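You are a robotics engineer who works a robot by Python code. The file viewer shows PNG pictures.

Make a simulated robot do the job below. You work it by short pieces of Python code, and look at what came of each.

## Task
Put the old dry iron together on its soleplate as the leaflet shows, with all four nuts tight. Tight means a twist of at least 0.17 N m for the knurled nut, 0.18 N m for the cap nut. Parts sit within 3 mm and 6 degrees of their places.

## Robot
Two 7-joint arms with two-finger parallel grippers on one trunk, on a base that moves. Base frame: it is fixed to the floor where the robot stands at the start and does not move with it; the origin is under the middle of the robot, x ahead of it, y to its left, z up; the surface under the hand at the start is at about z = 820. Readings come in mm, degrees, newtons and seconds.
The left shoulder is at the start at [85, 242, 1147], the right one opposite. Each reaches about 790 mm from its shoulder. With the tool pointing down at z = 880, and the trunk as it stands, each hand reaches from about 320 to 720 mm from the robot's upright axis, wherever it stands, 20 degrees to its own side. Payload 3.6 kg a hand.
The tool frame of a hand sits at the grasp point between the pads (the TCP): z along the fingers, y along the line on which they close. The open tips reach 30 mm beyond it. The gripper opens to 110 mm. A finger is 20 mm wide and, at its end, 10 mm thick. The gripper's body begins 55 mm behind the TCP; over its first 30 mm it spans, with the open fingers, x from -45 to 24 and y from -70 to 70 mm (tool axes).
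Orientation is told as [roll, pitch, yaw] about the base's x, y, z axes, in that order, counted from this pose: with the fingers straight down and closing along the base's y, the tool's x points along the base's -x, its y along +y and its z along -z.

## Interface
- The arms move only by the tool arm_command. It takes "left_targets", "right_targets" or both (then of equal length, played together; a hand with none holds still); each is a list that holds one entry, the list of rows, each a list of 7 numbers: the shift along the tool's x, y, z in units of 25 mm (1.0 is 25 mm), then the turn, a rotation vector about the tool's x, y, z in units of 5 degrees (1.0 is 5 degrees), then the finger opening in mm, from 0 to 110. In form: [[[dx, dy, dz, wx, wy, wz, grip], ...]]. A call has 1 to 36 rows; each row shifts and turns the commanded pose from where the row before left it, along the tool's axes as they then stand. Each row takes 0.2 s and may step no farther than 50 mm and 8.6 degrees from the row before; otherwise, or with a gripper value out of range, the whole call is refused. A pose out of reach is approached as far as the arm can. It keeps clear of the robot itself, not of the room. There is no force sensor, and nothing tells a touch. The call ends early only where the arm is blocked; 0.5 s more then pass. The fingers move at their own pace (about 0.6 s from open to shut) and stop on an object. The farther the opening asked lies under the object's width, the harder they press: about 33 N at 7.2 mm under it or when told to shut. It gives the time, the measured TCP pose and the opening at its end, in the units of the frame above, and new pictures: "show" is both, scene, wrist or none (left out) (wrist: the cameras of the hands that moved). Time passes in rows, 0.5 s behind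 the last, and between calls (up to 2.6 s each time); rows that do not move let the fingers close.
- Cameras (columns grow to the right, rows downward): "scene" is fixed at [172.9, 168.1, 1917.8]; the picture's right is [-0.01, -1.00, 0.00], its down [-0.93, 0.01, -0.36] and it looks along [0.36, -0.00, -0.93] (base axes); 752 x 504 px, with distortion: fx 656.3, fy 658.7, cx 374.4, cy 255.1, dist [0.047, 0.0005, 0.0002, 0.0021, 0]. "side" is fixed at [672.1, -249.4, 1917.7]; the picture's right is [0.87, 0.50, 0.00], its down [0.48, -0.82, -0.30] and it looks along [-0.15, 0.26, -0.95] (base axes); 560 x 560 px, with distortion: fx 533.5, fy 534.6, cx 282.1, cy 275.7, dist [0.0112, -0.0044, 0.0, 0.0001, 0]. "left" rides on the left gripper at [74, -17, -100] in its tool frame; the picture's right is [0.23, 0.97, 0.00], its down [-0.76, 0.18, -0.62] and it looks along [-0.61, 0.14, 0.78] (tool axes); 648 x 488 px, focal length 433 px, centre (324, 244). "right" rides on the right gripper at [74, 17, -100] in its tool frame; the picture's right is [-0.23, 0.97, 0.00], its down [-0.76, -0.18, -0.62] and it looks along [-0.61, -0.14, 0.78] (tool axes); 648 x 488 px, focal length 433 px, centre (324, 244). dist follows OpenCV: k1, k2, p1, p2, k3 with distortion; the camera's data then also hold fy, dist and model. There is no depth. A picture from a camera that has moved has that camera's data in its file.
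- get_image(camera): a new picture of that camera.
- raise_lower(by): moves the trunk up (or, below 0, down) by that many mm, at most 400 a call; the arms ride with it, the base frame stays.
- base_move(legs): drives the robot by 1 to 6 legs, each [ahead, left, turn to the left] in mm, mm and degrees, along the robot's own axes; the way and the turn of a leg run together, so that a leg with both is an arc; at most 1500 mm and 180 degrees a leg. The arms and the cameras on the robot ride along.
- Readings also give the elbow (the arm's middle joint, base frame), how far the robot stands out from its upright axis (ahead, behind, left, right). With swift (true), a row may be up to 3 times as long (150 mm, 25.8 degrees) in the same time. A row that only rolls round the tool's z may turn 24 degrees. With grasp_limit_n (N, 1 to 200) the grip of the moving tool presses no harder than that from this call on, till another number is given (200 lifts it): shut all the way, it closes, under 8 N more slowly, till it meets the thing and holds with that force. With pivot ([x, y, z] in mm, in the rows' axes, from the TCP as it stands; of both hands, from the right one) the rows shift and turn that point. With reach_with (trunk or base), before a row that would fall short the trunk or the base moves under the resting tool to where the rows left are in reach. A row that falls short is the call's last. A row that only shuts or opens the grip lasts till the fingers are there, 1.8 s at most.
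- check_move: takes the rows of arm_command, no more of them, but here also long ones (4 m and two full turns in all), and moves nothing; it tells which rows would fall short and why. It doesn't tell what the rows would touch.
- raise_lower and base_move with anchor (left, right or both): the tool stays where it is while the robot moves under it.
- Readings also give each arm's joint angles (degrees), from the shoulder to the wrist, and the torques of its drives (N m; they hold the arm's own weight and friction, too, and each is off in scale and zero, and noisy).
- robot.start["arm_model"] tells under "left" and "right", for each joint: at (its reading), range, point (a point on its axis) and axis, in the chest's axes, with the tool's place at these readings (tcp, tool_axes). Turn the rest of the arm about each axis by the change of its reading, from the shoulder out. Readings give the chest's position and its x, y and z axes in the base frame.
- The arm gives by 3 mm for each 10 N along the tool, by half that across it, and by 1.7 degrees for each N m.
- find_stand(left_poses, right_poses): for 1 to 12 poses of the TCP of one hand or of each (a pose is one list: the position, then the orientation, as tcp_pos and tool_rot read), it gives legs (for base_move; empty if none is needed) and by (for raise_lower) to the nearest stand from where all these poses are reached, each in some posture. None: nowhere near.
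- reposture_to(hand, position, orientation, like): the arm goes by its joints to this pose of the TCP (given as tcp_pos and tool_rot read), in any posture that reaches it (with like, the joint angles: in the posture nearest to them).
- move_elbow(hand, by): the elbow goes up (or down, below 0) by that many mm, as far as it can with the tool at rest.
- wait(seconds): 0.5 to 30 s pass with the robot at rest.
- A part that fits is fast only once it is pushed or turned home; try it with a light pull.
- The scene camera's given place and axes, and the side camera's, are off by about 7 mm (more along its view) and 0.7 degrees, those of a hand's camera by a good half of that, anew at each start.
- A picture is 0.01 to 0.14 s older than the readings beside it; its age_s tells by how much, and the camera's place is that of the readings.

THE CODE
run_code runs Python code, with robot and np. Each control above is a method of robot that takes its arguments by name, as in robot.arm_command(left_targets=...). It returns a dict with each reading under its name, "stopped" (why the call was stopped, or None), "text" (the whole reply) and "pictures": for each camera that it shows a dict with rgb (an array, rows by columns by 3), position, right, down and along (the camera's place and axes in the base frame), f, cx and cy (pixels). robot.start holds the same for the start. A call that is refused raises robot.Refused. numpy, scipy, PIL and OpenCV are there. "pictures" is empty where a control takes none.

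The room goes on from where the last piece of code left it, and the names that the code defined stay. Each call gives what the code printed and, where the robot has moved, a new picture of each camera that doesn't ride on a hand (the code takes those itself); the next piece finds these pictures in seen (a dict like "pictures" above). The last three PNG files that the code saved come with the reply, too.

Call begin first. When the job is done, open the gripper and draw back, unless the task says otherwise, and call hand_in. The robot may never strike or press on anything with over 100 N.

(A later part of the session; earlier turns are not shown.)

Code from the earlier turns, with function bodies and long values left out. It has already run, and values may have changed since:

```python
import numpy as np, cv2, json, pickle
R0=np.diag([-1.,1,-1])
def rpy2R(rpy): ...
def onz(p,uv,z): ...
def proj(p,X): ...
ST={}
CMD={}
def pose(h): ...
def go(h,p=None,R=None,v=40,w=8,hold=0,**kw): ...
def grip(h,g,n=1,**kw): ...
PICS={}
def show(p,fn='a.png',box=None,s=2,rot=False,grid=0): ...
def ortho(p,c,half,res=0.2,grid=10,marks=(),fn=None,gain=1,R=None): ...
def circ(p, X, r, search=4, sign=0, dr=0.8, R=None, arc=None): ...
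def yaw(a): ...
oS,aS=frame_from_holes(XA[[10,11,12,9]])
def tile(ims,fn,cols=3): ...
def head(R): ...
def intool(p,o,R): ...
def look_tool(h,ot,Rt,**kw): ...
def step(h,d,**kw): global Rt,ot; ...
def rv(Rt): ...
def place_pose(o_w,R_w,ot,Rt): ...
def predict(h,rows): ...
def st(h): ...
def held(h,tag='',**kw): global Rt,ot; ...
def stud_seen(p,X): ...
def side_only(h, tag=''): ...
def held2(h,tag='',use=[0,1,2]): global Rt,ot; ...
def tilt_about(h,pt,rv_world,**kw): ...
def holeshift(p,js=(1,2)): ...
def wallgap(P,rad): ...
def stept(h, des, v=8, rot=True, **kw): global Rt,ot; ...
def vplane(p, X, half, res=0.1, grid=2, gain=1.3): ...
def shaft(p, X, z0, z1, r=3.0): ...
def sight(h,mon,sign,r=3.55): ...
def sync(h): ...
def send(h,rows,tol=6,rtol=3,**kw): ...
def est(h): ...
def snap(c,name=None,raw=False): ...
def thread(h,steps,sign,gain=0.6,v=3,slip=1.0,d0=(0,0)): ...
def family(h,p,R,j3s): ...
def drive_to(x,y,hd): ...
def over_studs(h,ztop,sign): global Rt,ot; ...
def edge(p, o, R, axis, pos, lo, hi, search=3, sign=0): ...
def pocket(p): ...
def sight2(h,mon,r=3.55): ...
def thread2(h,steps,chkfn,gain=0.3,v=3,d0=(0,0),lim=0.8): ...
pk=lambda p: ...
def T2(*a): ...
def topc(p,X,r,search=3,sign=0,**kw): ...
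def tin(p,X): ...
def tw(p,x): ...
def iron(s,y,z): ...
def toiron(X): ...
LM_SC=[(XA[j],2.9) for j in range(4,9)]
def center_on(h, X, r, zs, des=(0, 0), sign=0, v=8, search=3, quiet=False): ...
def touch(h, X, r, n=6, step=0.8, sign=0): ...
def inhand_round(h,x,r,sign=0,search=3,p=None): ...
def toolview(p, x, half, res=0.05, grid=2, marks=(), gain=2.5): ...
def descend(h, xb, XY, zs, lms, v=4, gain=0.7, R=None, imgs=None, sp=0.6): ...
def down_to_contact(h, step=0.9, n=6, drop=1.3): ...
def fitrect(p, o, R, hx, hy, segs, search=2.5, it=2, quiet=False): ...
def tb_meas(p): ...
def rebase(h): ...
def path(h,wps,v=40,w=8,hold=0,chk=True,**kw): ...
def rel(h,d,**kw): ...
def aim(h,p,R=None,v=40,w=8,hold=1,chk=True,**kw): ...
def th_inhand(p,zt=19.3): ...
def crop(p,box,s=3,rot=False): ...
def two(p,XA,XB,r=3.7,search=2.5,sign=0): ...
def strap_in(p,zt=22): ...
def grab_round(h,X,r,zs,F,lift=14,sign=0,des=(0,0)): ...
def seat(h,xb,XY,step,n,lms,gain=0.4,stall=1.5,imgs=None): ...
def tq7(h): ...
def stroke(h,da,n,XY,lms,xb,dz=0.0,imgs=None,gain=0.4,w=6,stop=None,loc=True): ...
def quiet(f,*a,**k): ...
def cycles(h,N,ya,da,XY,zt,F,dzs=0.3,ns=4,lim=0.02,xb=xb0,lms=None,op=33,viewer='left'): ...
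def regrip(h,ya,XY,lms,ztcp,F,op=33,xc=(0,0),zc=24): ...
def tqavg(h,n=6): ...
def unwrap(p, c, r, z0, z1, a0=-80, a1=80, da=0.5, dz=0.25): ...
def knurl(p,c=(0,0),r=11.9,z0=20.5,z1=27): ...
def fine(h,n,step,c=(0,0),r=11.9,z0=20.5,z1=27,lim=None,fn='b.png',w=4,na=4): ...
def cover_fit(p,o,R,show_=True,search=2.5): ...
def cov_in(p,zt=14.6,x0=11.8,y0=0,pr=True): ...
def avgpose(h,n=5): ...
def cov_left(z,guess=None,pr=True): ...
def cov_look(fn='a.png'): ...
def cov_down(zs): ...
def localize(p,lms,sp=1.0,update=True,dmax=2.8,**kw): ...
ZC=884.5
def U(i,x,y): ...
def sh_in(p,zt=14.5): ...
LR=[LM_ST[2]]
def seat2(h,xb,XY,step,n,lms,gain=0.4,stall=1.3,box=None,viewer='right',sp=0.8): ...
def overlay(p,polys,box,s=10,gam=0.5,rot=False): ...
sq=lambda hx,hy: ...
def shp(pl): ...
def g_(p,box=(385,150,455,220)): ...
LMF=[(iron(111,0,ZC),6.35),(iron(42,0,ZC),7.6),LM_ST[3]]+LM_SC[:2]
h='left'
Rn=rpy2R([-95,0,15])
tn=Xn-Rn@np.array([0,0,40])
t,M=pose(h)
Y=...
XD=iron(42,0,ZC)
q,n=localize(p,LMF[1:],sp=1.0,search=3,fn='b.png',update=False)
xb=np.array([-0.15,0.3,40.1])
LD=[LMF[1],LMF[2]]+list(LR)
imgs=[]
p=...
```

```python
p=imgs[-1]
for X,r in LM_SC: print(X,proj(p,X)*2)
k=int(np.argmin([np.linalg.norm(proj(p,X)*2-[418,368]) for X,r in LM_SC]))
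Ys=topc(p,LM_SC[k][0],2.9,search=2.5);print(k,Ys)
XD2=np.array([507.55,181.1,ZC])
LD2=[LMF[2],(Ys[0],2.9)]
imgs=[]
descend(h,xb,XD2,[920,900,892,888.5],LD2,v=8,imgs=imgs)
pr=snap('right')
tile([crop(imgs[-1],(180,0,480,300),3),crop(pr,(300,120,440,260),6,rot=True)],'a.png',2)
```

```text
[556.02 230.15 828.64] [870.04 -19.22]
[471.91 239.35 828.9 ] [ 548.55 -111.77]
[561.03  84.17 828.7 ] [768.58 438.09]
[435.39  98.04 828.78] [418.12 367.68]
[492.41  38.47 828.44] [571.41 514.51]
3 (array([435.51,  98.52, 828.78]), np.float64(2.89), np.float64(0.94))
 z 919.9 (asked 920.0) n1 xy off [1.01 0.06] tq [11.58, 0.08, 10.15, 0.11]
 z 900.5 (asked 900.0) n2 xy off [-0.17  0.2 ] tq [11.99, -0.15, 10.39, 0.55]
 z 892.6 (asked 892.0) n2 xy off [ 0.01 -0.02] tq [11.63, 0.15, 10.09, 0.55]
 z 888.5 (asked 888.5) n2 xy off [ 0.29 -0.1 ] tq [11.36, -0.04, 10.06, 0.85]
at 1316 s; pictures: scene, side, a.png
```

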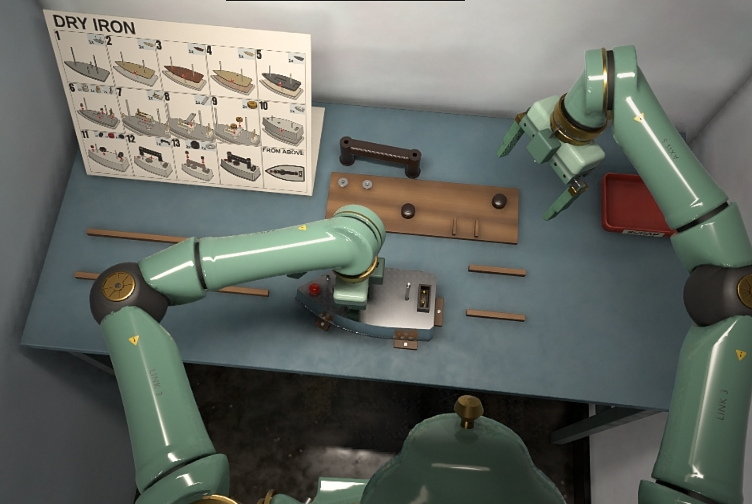

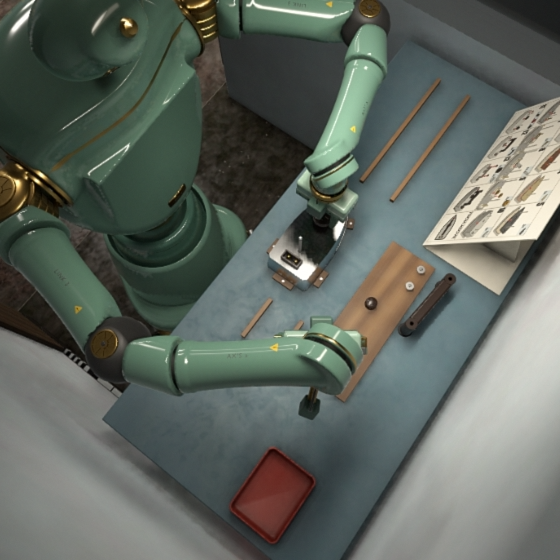

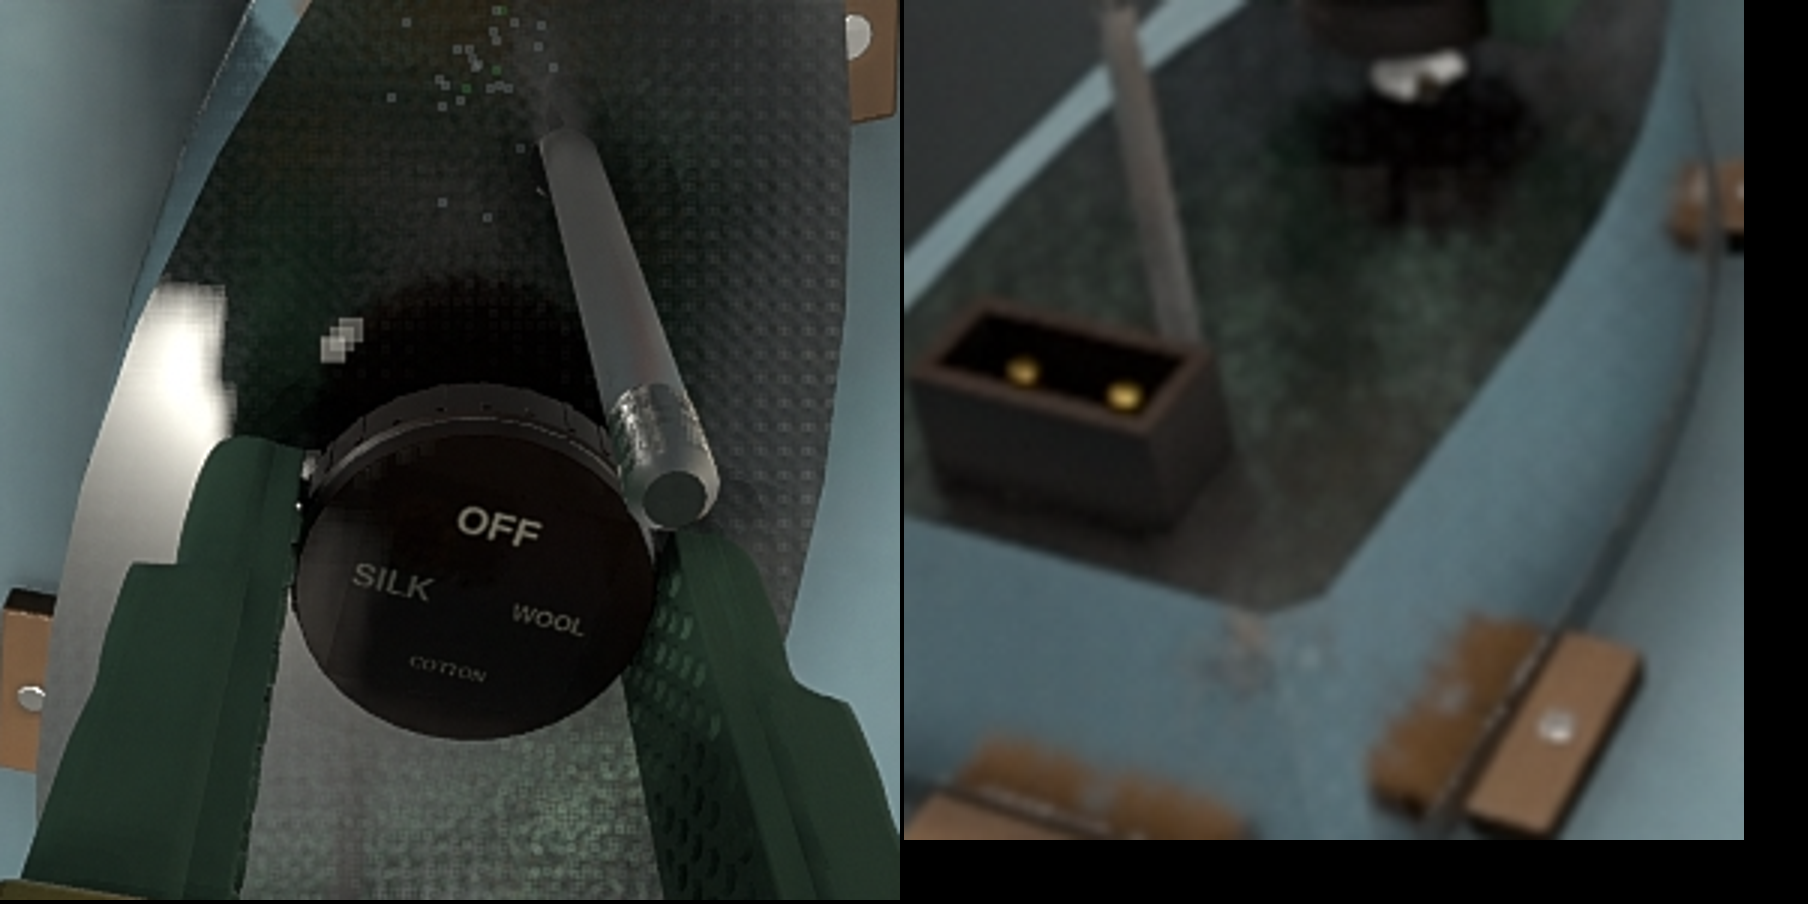

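```python
LD3=[LMF[2],(Ys[0],2.9),LM_SC[0]]
out=seat2(h,xb,XD2,1.0,15,LD3,stall=1.3)
tile([crop(o[1],(320,205,400,285),5,rot=True) for o in out[-8:]],'a.png',4)
crop(out[-1][0],(180,0,480,300),3).save('b.png')
```

```text
z 887.2 lag -0.2 n2 sy [-0.02 -0.06] read 927.5 tq [11.57, -0.42, 10.18, 0.24]
 z 885.8 lag -0.6 n1 sy [ 0.79 -0.21] read 925.7 tq [11.44, 0.11, 10.33, 0.18]
 z 884.7 lag -0.7 n2 sy [ 0.92 -0.53] read 925.1 tq [11.51, 0.14, 9.98, 0.75]
 z 884.1 lag -0.3 n1 sy [ 0.14 -0.3 ] read 925.0 tq [11.53, -0.39, 9.98, 0.31]
 localize: nothing seen
 localize: nothing seen
 z 883.4 lag -0.0 n0 sy [-0.12 -0.52] read 924.3 tq [11.35, -0.57, 9.77, 0.53]
 z 882.8 lag 0.4 n1 sy [-0.16 -0.5 ] read 924.3 tq [10.36, -0.44, 8.35, 0.71]
 localize: nothing seen
 localize: nothing seen
 z 882.5 lag 1.0 n0 sy [-0.29 -0.58] read 924.2 tq [9.73, -0.59, 7.39, 0.53]
 z 882.4 lag 2.0 n1 sy [-0.63 -0.59] read 924.2 tq [9.78, -0.41, 7.54, 0.43]
at 1321 s; pictures: scene, side, a.png, b.png
```

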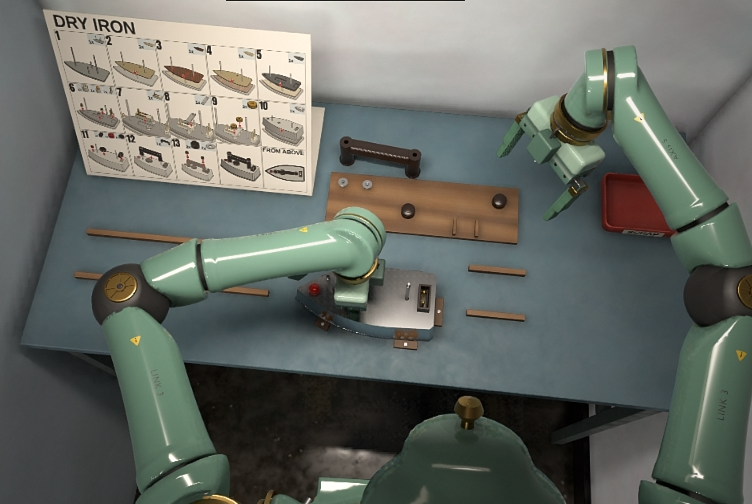

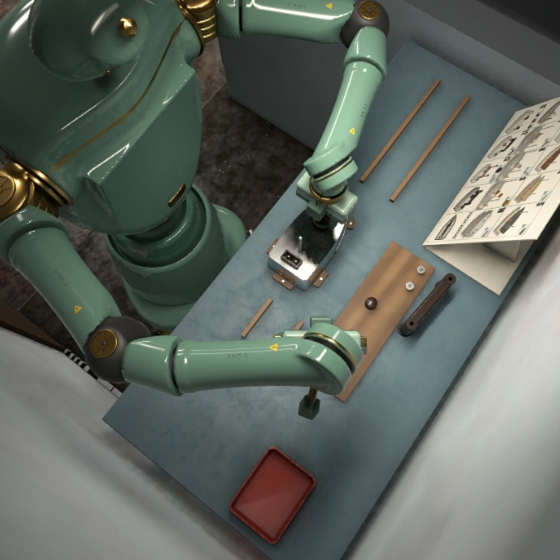

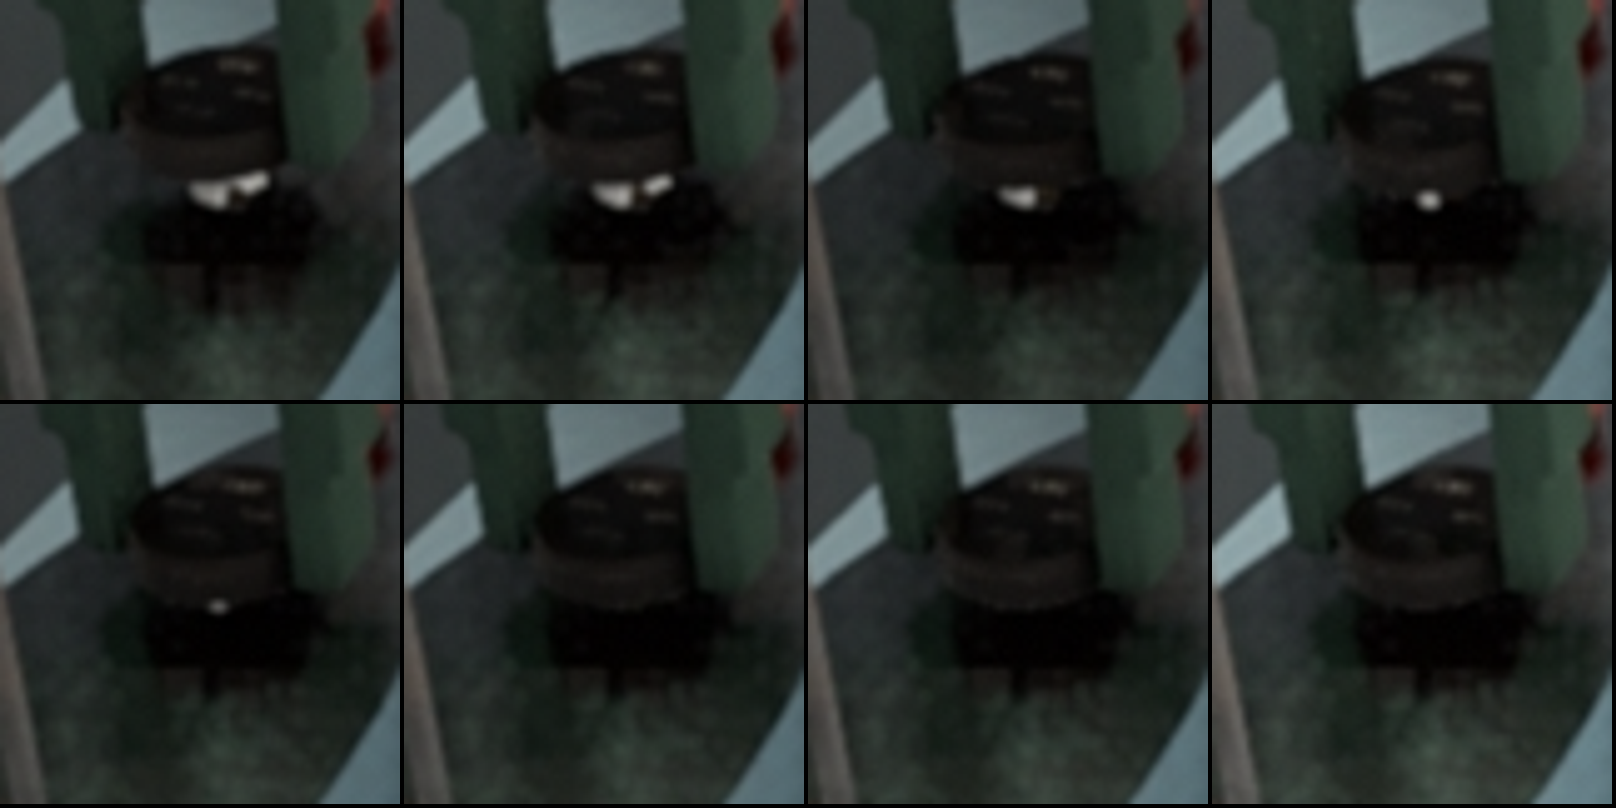

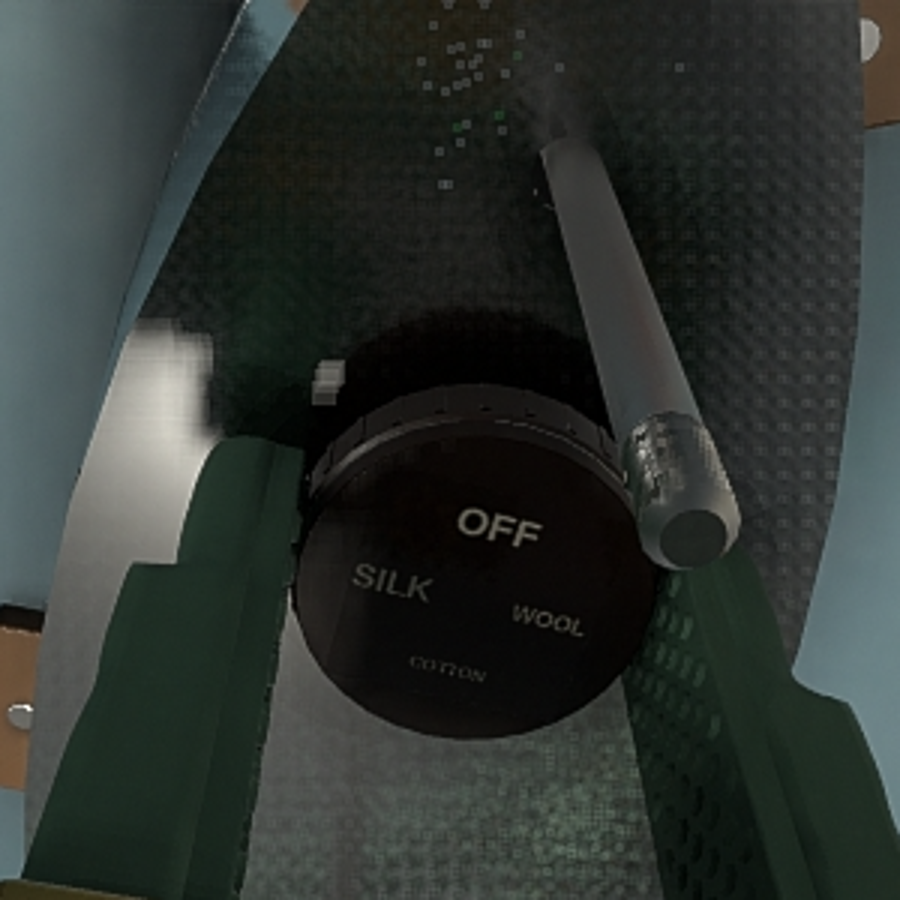

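```python
rel(h,[0,0,3.0],v=3,hold=1,chk=False);st(h);print(ST['left_joint torques'])
p=PICS['lfA'];q=PICS['lf11']
tile([crop(p,(335,205,465,335),7,rot=True),crop(q,(155,215,285,345),7,rot=True)],'a.png',2)
tile([crop(q,(270,245,400,375),7,rot=True),crop(p,(190,170,340,280),6,rot=True)],'b.png',2)
```

```text
left t 1321.8 pos [506.2, 181.4, 923.1] rot [0.1, -0.1, -96.0] open 40.8 cmd [506.82 181.04 923.4 ] J [96, 33, -91, 109, 120, -107, 18] elbowgap 270
[11.88, 0.01, 10.15, 0.09, 0.05, -0.06, -0.13]
at 1322 s; pictures: scene, side, a.png, b.png
```

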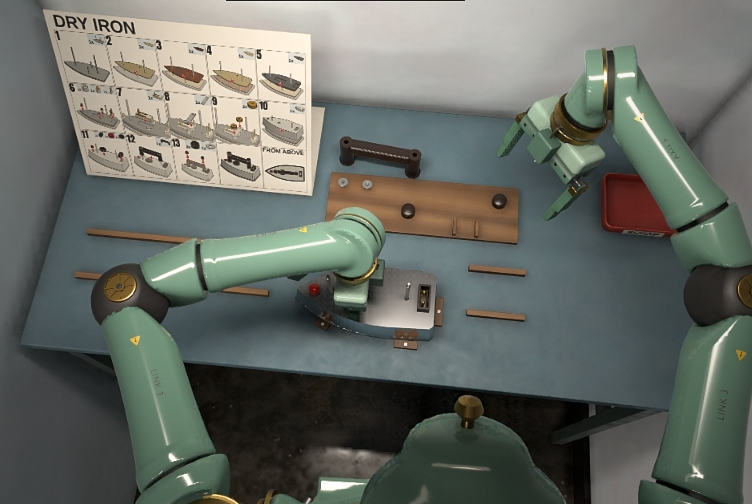

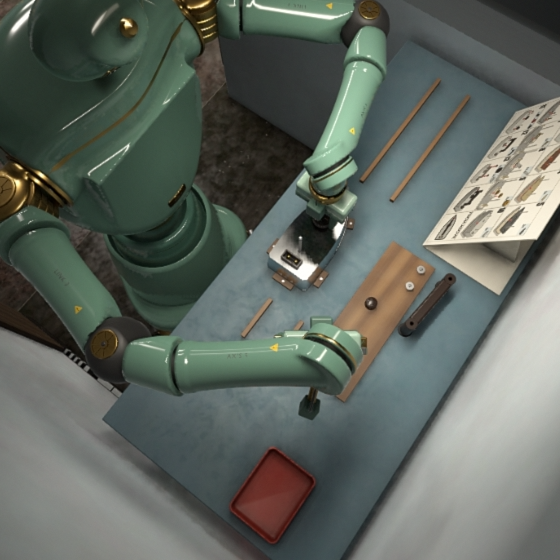

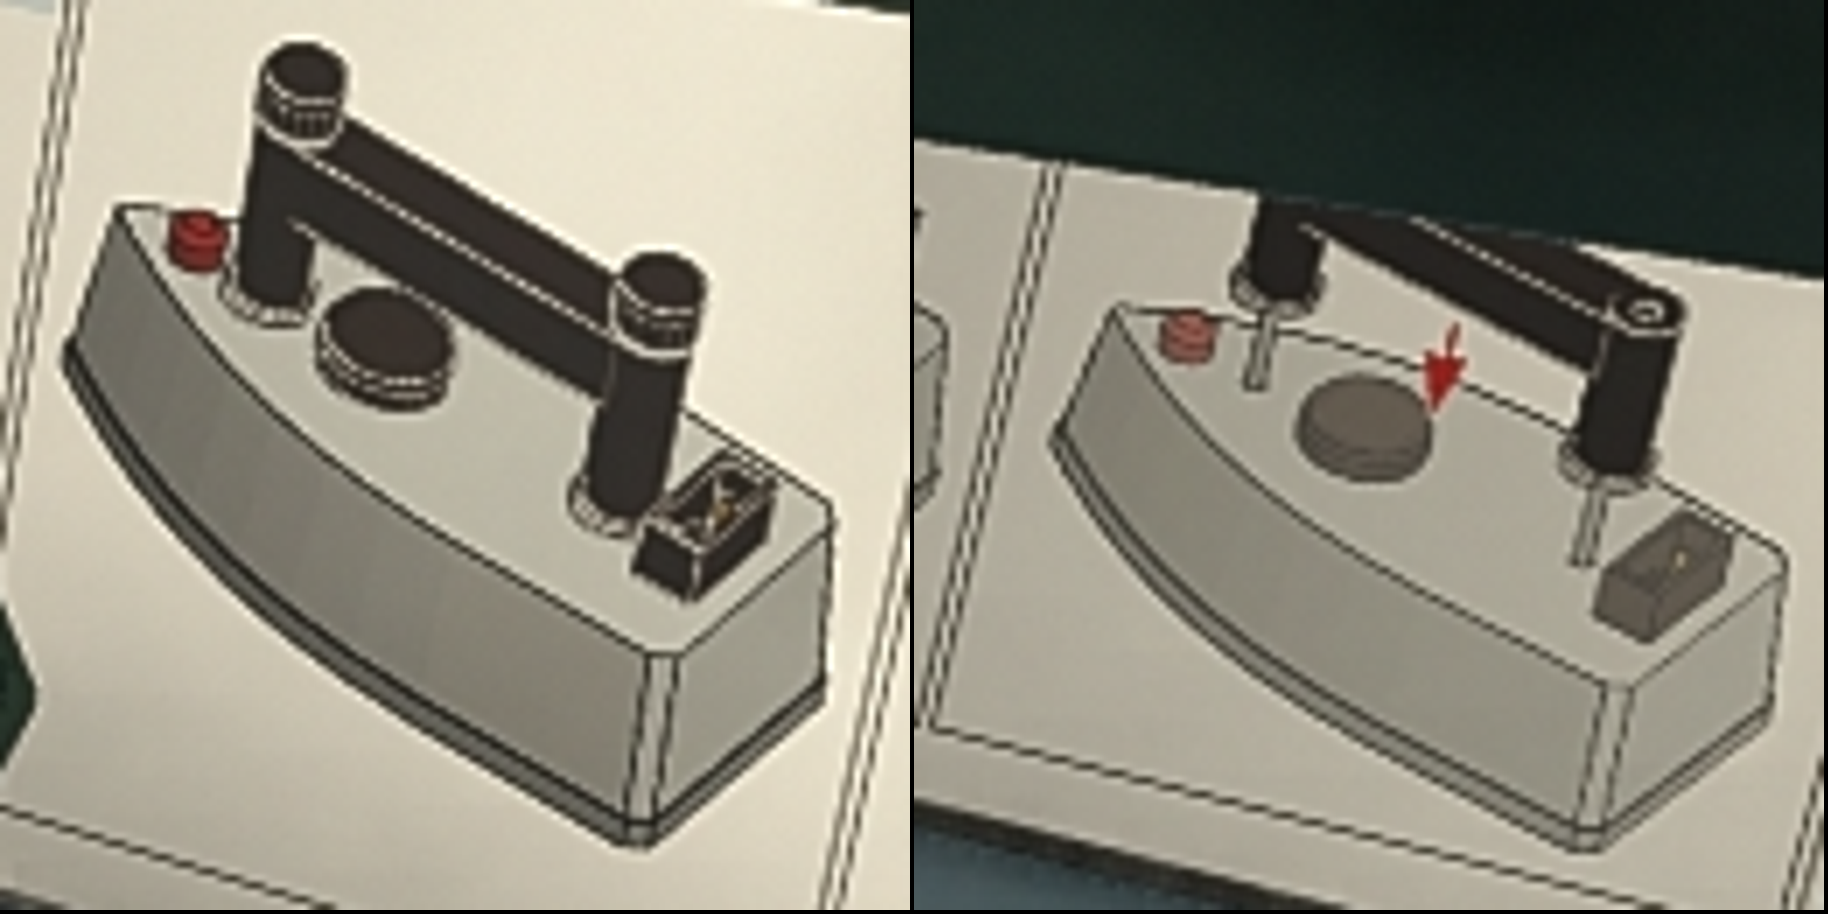

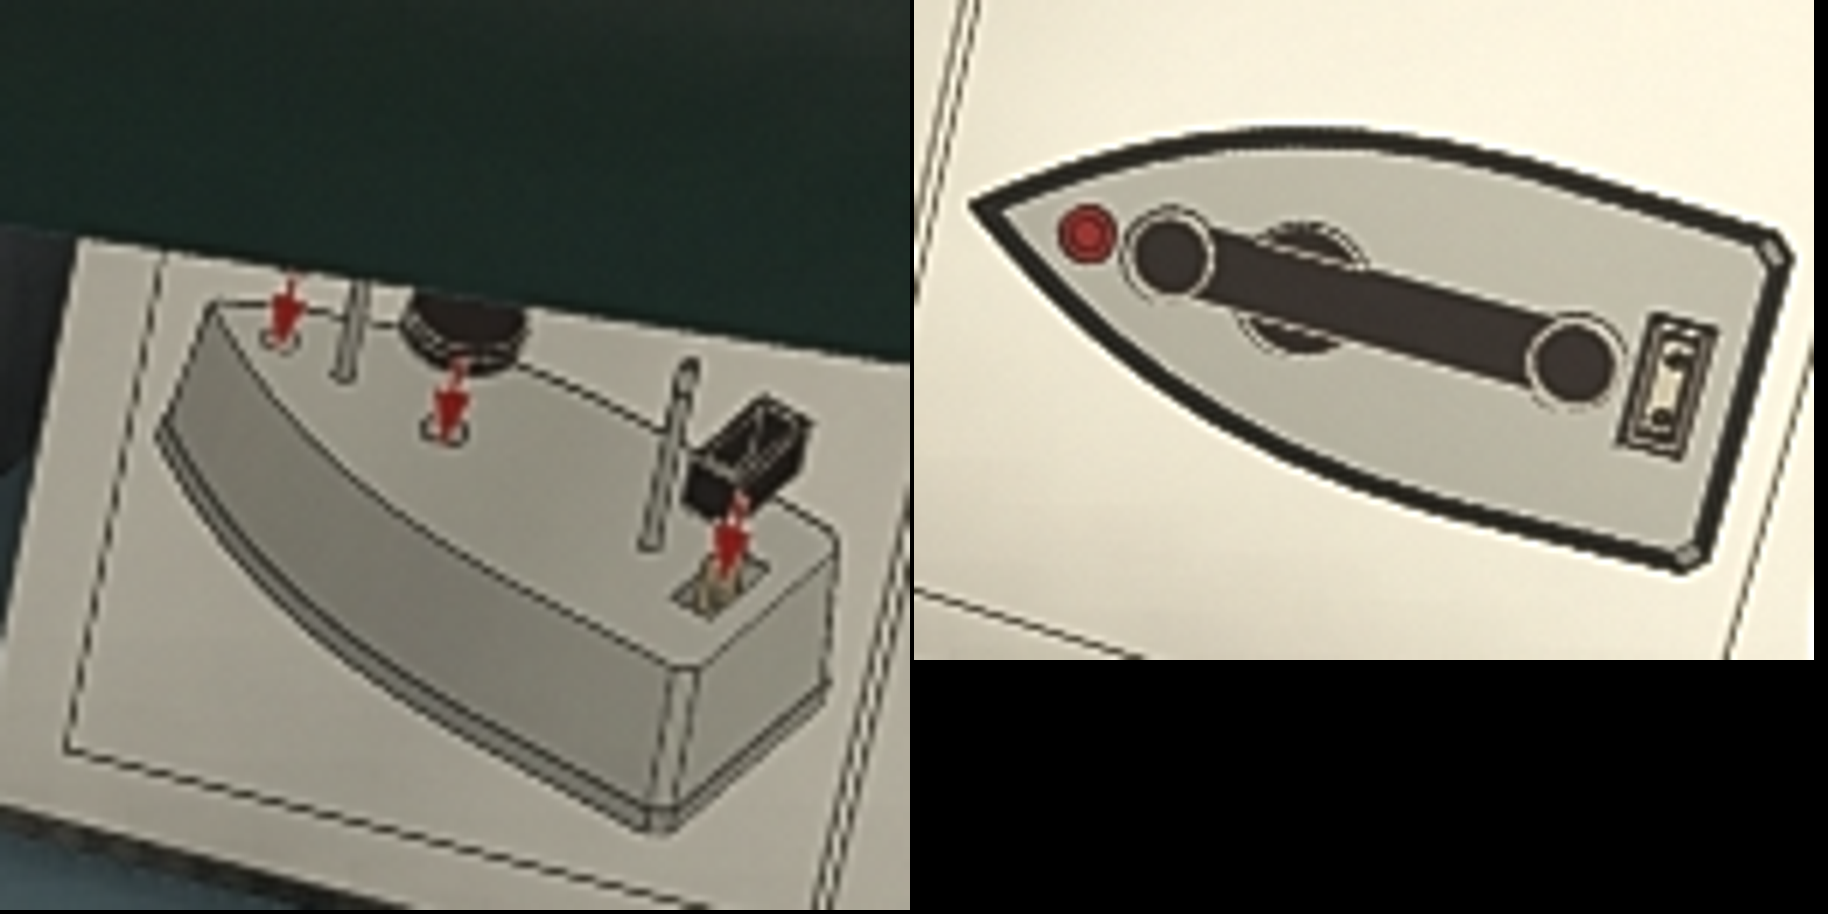

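```python
def ftip(p):
    # F stud tip in the tool frame, from the picture (height taken from the reading)
    Y,rr,q=topc(p,LMF[2][0],2.0,search=2)
    return tin(p,Y),rr,q
for o in out: print(ftip(o[0]))
p=snap(h);print('now',ftip(p),inhand_round(h,np.array([-0.12,0.41,21.62]),20,p=p))
def press(h,d,hold=1):
    go(h,CMD[h][0]+np.array(d,float),v=3,hold=hold,chk=False);p=snap(h)
    T=ST[h+'_joint torques']
    print('cmd',CMD[h][0],'read',np.round(pose(h)[0],1),'tq',T[:4]);return p
for k in range(3):
    p=press(h,[0,0,-0.7]);print(ftip(p))
```

```text
(array([ 42.04,   0.93, -32.22]), np.float64(2.08), np.float64(0.71))
(array([ 41.24,   0.75, -33.65]), np.float64(2.12), np.float64(0.58))
(array([ 41.17,   0.43, -34.69]), np.float64(2.11), np.float64(0.65))
(array([ 42.09,   0.72, -35.31]), np.float64(2.15), np.float64(0.58))
(array([ 41.91,   0.37, -35.99]), np.float64(2.1), np.float64(0.62))
(array([ 42.33,   0.55, -36.53]), np.float64(2.1), np.float64(0.58))
(array([ 42.55,   0.52, -36.87]), np.float64(2.12), np.float64(0.48))
(array([ 42.64,   0.6 , -36.9 ]), np.float64(2.11), np.float64(0.56))
now (array([ 41.09,   2.3 , -34.67]), np.float64(1.97), np.float64(0.85)) (array([-0.15,  0.42, 21.62]), np.float64(20.1), np.float64(0.77))
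cmd [506.82 181.04 922.7 ] read [506.  181.4 922.8] tq [11.69, 0.15, 9.55, 1.0]
(array([ 41.5 ,   2.17, -35.75]), np.float64(1.93), np.float64(0.75))
cmd [506.82 181.04 922.  ] read [506.4 181.4 922.8] tq [10.03, -0.02, 7.97, 0.96]
(array([ 41.86,   1.55, -36.52]), np.float64(1.93), np.float64(0.77))
cmd [506.82 181.04 921.3 ] read [506.2 181.3 922.8] tq [10.6, -0.24, 8.29, 0.63]
(array([ 42.28,   1.57, -37.07]), np.float64(1.89), np.float64(0.81))
at 1323 s; pictures: scene, side
```

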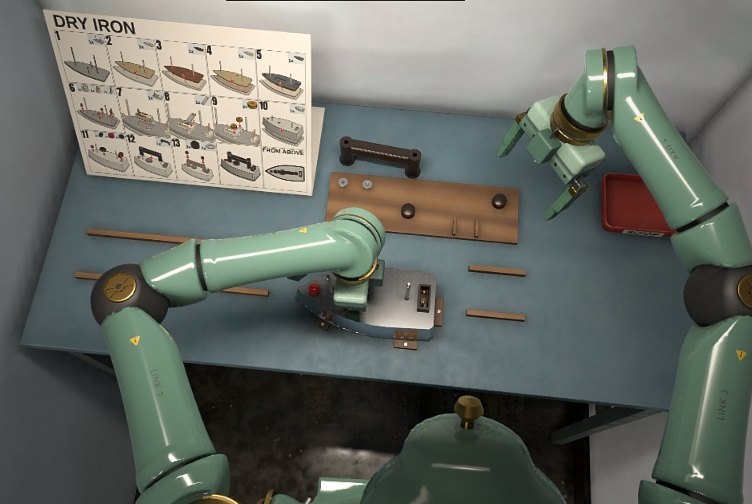

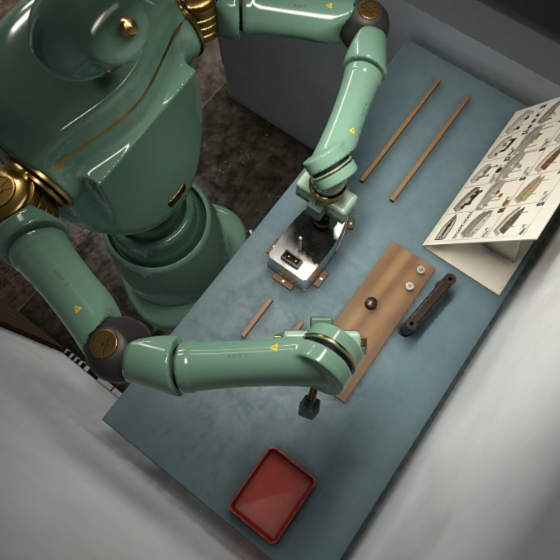

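```python
def ftz(p,z):
    Y,rr,q=topc(p,LMF[2][0],2.0,search=2)
    a=tin(p,Y);c=tin(p,p['position']);return c+(a-c)*(z-c[2])/(a[2]-c[2]),q
def peck(tx,ty,zc=922.3,deep=3):
    go(h,np.r_[CMD[h][0][:2],zc+2.0],v=3,hold=1,chk=False)
    for k in range(4):
        p=snap(h);a,q=ftz(p,-36.6+2.0);M=p['tcp'][1];e=a[:2]-[tx,ty]
        if np.abs(e).max()<0.22: break
        d=M@np.r_[e,0];d[2]=0
        go(h,CMD[h][0]+0.7*d,v=3,hold=1,chk=False)
    print('lifted at',a,q)
    for z in np.arange(zc+0.6,zc-deep-0.1,-0.7):
        go(h,np.r_[CMD[h][0][:2],z],v=3,hold=1,chk=False);p=snap(h);T=ST[h+'_joint torques']
        print('  z %.1f read %.1f'%(z,pose(h)[0][2]),ftz(p,-36.6)[0][:2],T[:4])
        if T[0]+T[2]<19.2: return False
    return True
for tx,ty in ((41.4,0.85),(42.1,0.95),(43.1,0.9),(41.6,0.0)):
    print('try',tx,ty)
    if peck(tx,ty): print('IN');break
```

```text
try 41.4 0.85
lifted at [ 42.28   0.71 -34.6 ] 0.6
  z 922.9 read 924.3 [41.79  0.34] [11.51, -0.18, 9.7, 0.68]
  z 922.2 read 924.3 [41.91  0.58] [11.11, -0.03, 9.22, 0.72]
  z 921.5 read 924.3 [41.91  0.82] [10.52, -0.36, 8.2, 0.82]
try 42.1 0.95
lifted at [ 40.8    1.12 -34.6 ] 0.79
  z 922.9 read 922.1 [42.45  1.15] [12.31, -0.04, 10.3, 0.14]
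  z 922.2 read 921.9 [42.45  1.35] [11.44, 0.08, 9.94, 0.85]
  z 921.5 read 921.7 [42.21  2.05] [11.44, 0.15, 9.96, 0.76]
  z 920.8 read 920.3 [41.68  1.59] [11.77, -0.5, 10.06, 0.71]
  z 920.1 read 920.9 [41.53  2.3 ] [11.58, 0.1, 10.07, 0.65]
  z 919.4 read 919.8 [40.73  1.78] [11.71, -0.5, 10.05, 0.71]
IN
at 1334 s; pictures: scene, side
```

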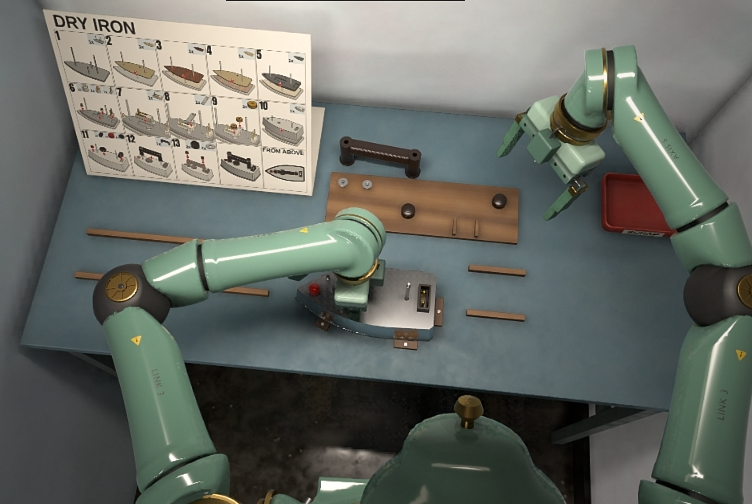

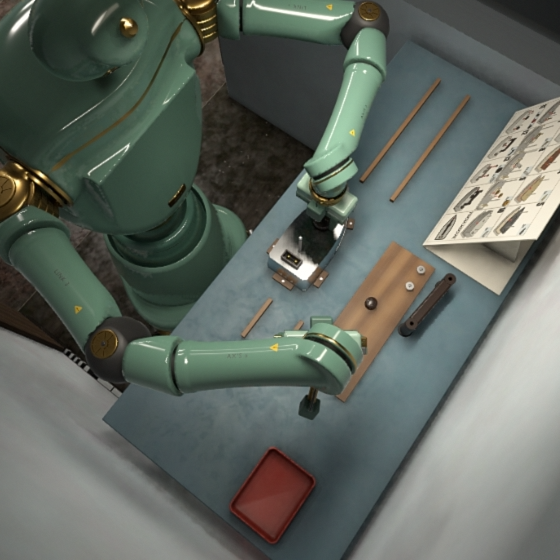

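```python
for k in range(12):
    p=press(h,[0,0,-0.8]);T=ST[h+'_joint torques']
    if T[0]+T[2]<19.2: break
print(inhand_round(h,np.array([-0.12,0.41,21.62]),20,p=p))
pr=snap('right')
tile([crop(p,(180,0,480,300),3),crop(pr,(300,190,420,310),7,rot=True)],'a.png',2)
```

```text
cmd [507.45 180.14 918.6 ] read [508.5 180.3 919.3] tq [11.69, 0.19, 10.08, 0.64]
cmd [507.45 180.14 917.8 ] read [507.7 181.  917. ] tq [11.51, 0.18, 9.92, 0.87]
cmd [507.45 180.14 917.  ] read [508.9 180.1 918.3] tq [11.54, -0.51, 10.15, 0.37]
cmd [507.45 180.14 916.2 ] read [508.3 180.7 916.3] tq [11.66, 0.08, 10.02, 0.68]
cmd [507.45 180.14 915.4 ] read [507.6 180.  915.7] tq [11.62, 0.38, 9.82, 0.67]
cmd [507.45 180.14 914.6 ] read [507.6 180.  915.7] tq [11.85, 0.0, 9.54, 0.46]
cmd [507.45 180.14 913.8 ] read [507.8 180.2 915.5] tq [11.0, 0.65, 8.27, 0.42]
cmd [507.45 180.14 913.  ] read [507.8 180.2 915.5] tq [9.79, -0.3, 7.67, -0.09]
(array([-0.22,  0.45, 21.62]), np.float64(20.17), np.float64(0.83))
at 1338 s; pictures: scene, side, a.png
```

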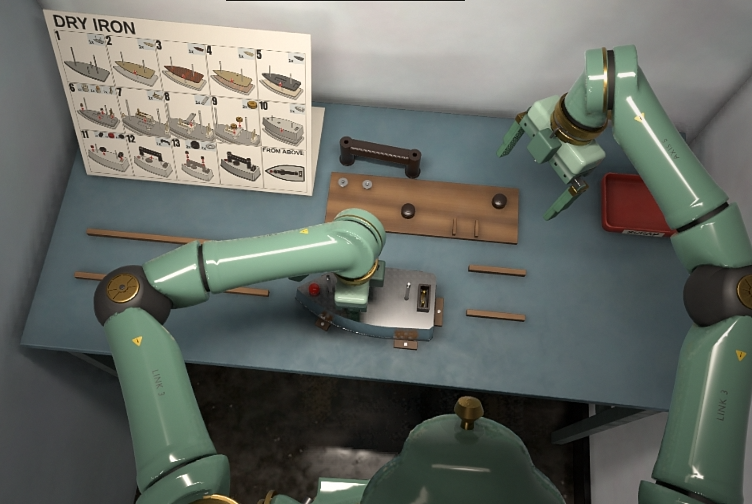

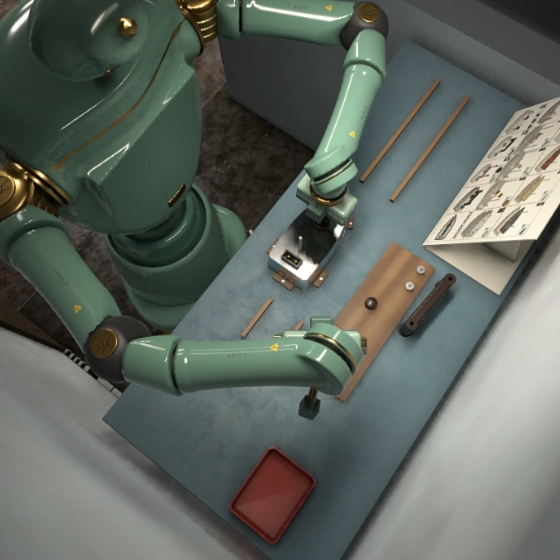

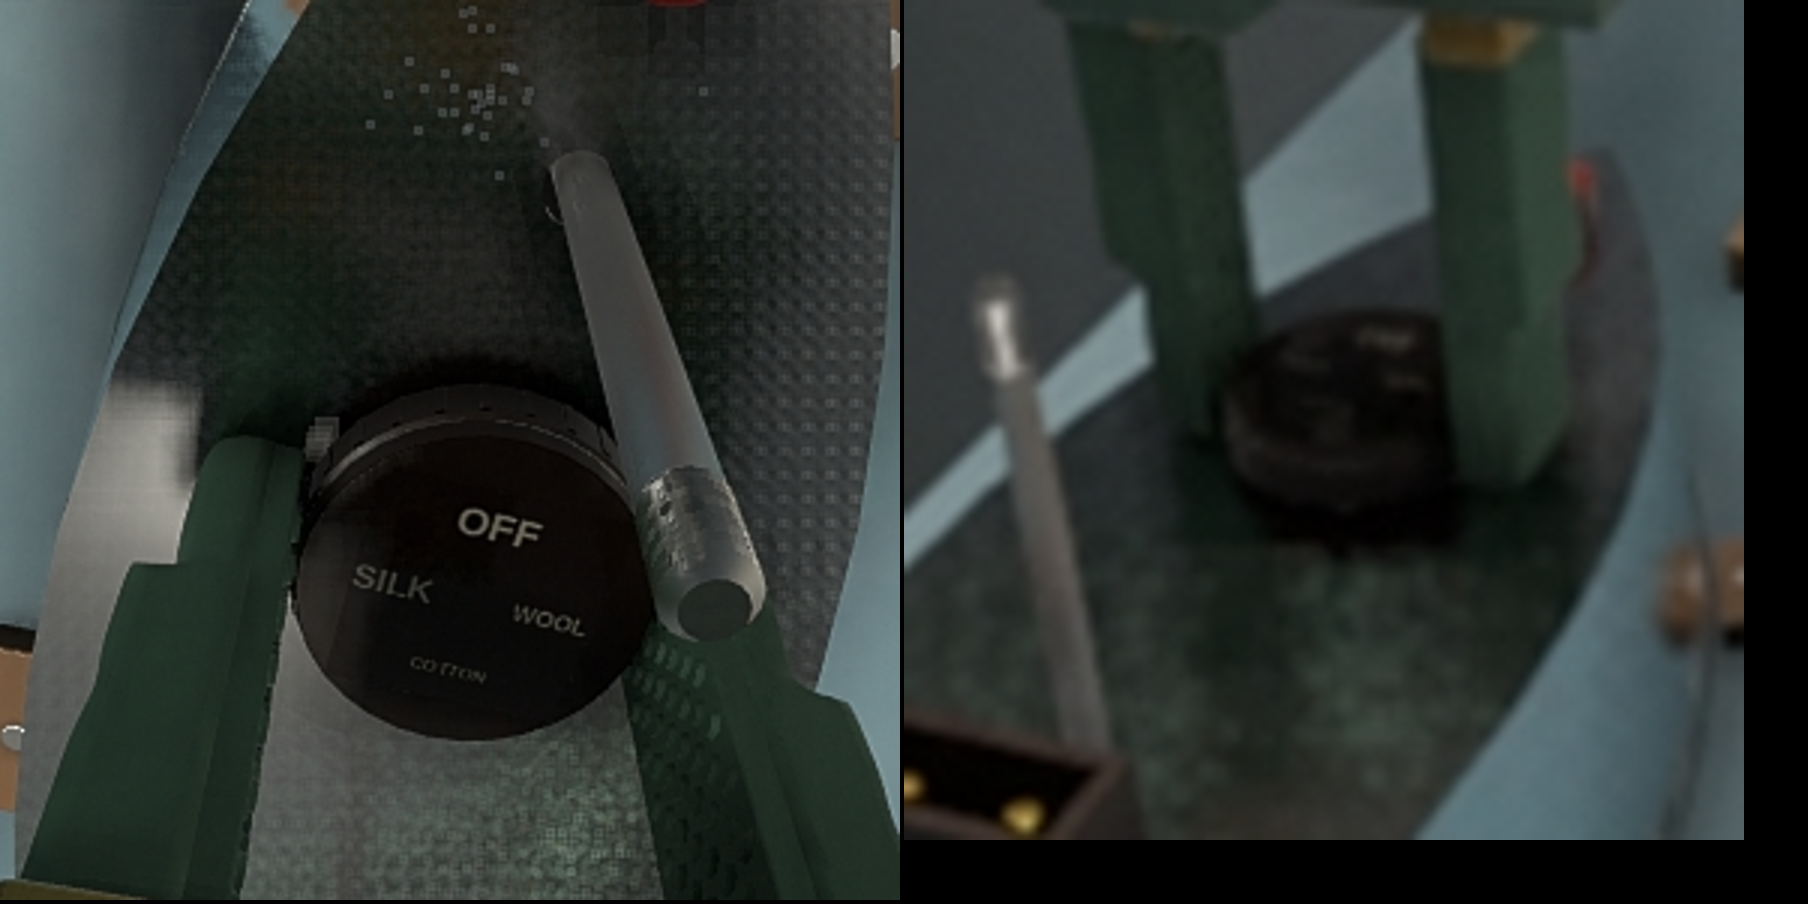

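```python
press(h,[0,0,0.9])
grip(h,54,2);p0=snap(h);print(inhand_round(h,np.array([-0.12,0.41,21.62]),20,p=p0))
rel(h,[0,0,20],v=6,hold=0,chk=False)
rel(h,[0,0,80],v=20,hold=1,chk=False);st(h)
p=snap(h,'di6');q,n=localize(p,[LMF[2]]+list(LR)+[LM_SC[3]],sp=1.0,search=2.5)
Y=topc(q,iron(42,0,894),20,search=2);print(Y,toiron(Y[0]))
pr=snap('right')
tile([crop(p,(180,0,480,300),3),crop(pr,(280,130,460,310),5,rot=True)],'a.png',2)
```

```text
cmd [507.45 180.14 913.9 ] read [507.7 180.3 915.5] tq [10.74, 0.29, 7.75, 0.93]
(array([-1.38,  0.15, 21.62]), np.float64(20.42), np.float64(0.73))
left t 1341.8 pos [509.4, 180.1, 1014.2] rot [0.0, -0.1, -95.9] open 54.2 cmd [ 507.45  180.14 1013.9 ] J [108, 33, -89, 108, 136, -114, 20] elbowgap 275
 localize n 3 d [-1.08  0.52  1.2 ] [ 0.03 -0.04  0.09] px 3.1
(array([507.83, 180.71, 894.  ]), np.float64(20.1), np.float64(0.77)) [ 41.37   0.15 894.  ]
at 1342 s; pictures: scene, side, a.png
```

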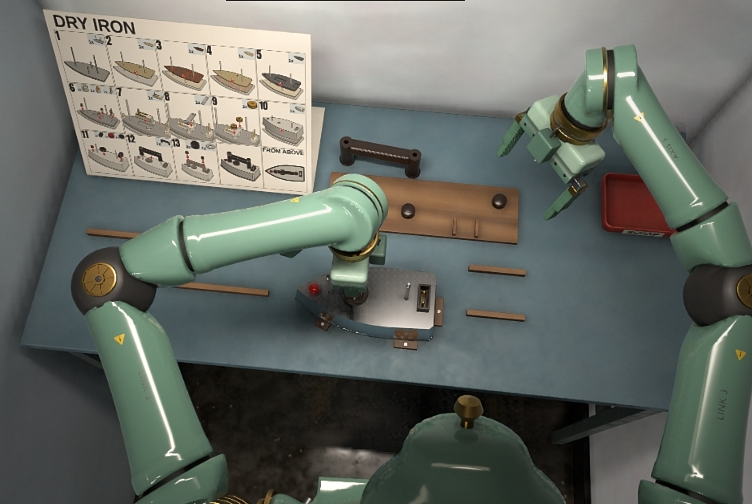

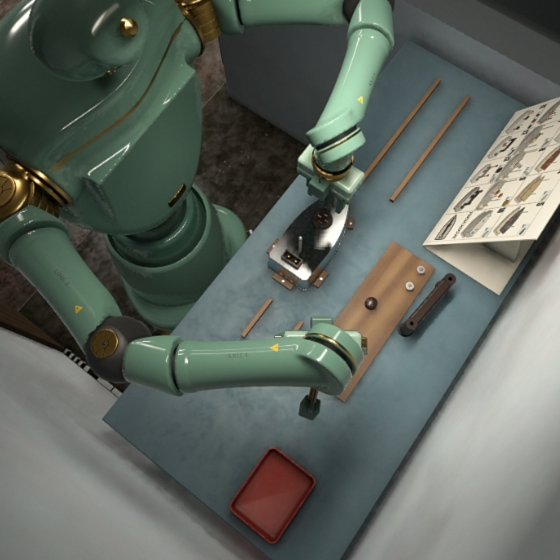

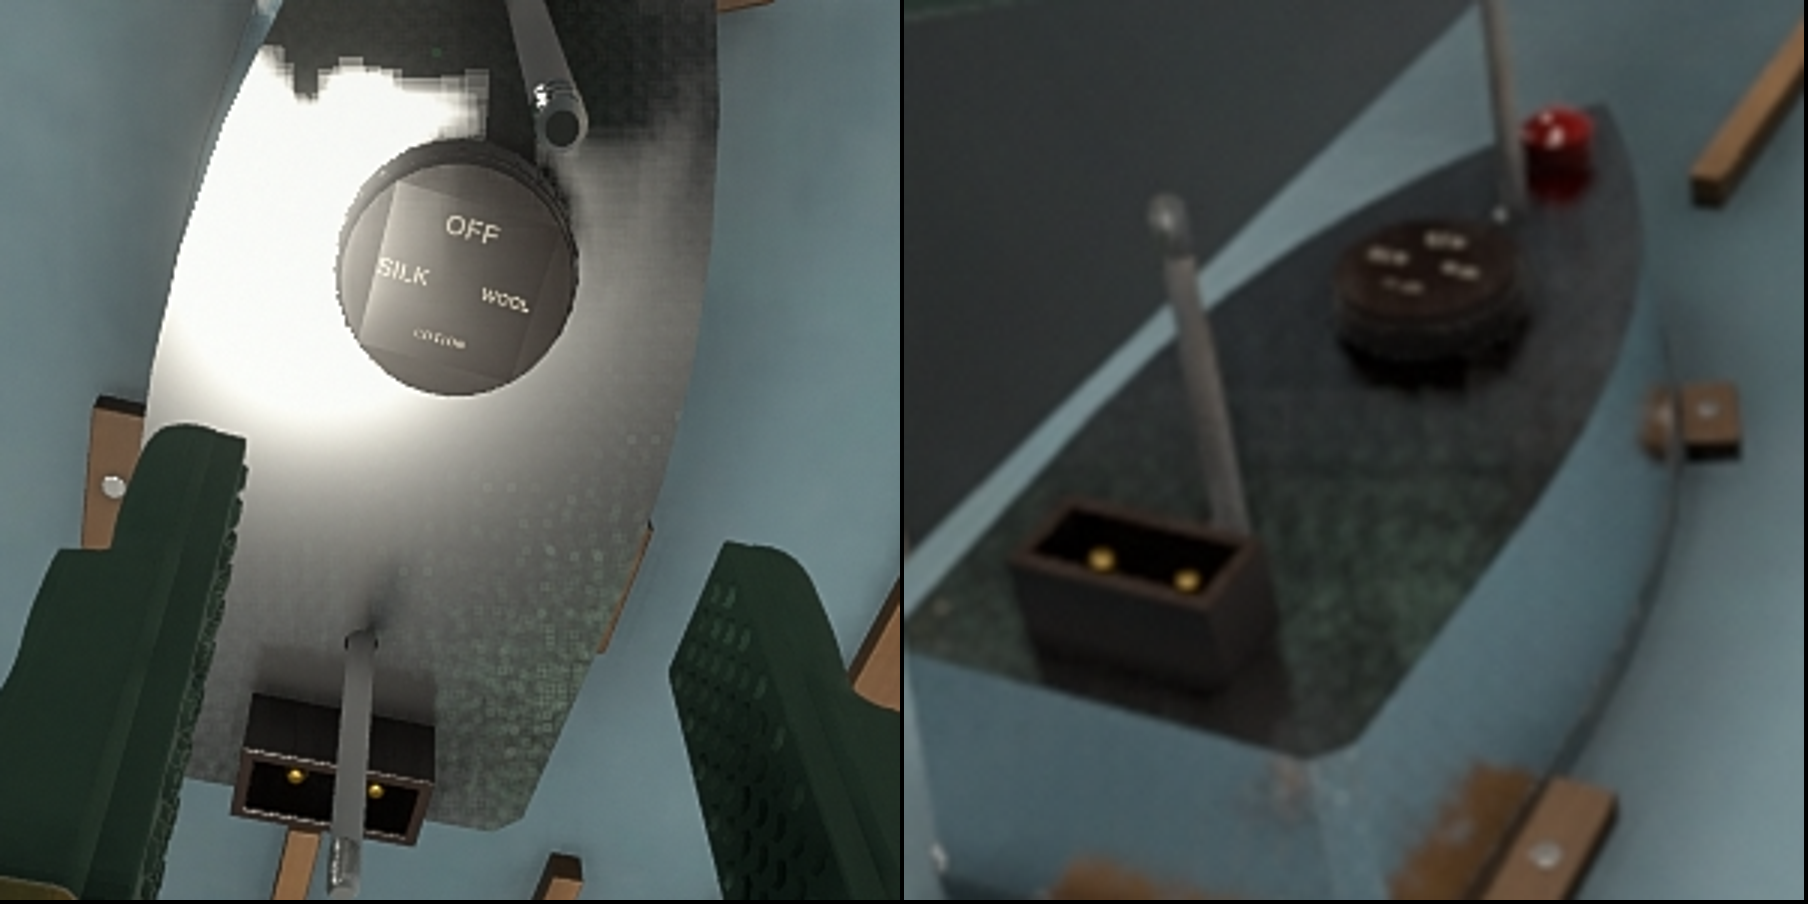

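```python
grip('left',110,1)
aim('left',[450,330,1070],rpy2R([0,-20,-96]),v=30,w=7);st('left')
ps=PICS['di4']
def unrot(u,v): return np.array([647.5-u/2+0.25,487.5-v/2+0.25])
sc=snap('scene');sd=snap('side')
tile([crop(sc,(325,120,445,200),7),crop(sd,(385,260,475,350),7)],'a.png',2)
for z in (880,885,890,895):
    A=onz(ps,unrot(1177,679),z);B=onz(ps,unrot(1201,866),z);print(z,A,B,np.linalg.norm(A-B))
r=robot.find_stand(right_poses=[[780,157,900,0,0,79],[780,157,1050,0,0,79],[505,160,1060,0,0,84],[505,160,960,0,0,84]]);print(r['text'])
```

```text
left t 1344.4 pos [450.9, 328.2, 1067.8] rot [0.1, -20.2, -96.1] open 110.1 cmd [ 449.68  329.2  1068.42] J [105, 72, -75, 123, 150, -109, -3] elbowgap 132
880 [798.06 208.73 880.  ] [769.51  81.96 880.  ] 129.94416398509804
885 [795.45 200.21 885.  ] [767.49  76.07 885.  ] 127.24487827103458
890 [792.83 191.69 890.  ] [765.46  70.19 890.  ] 124.54559255697116
895 [790.22 183.17 895.  ] [763.44  64.3  895.  ] 121.84630684290782
legs: [[150.0, 0.0, 0.0], [0.0, 0.0, 30.0]]
by: 0.0
at 1344 s; pictures: scene, side, a.png
```

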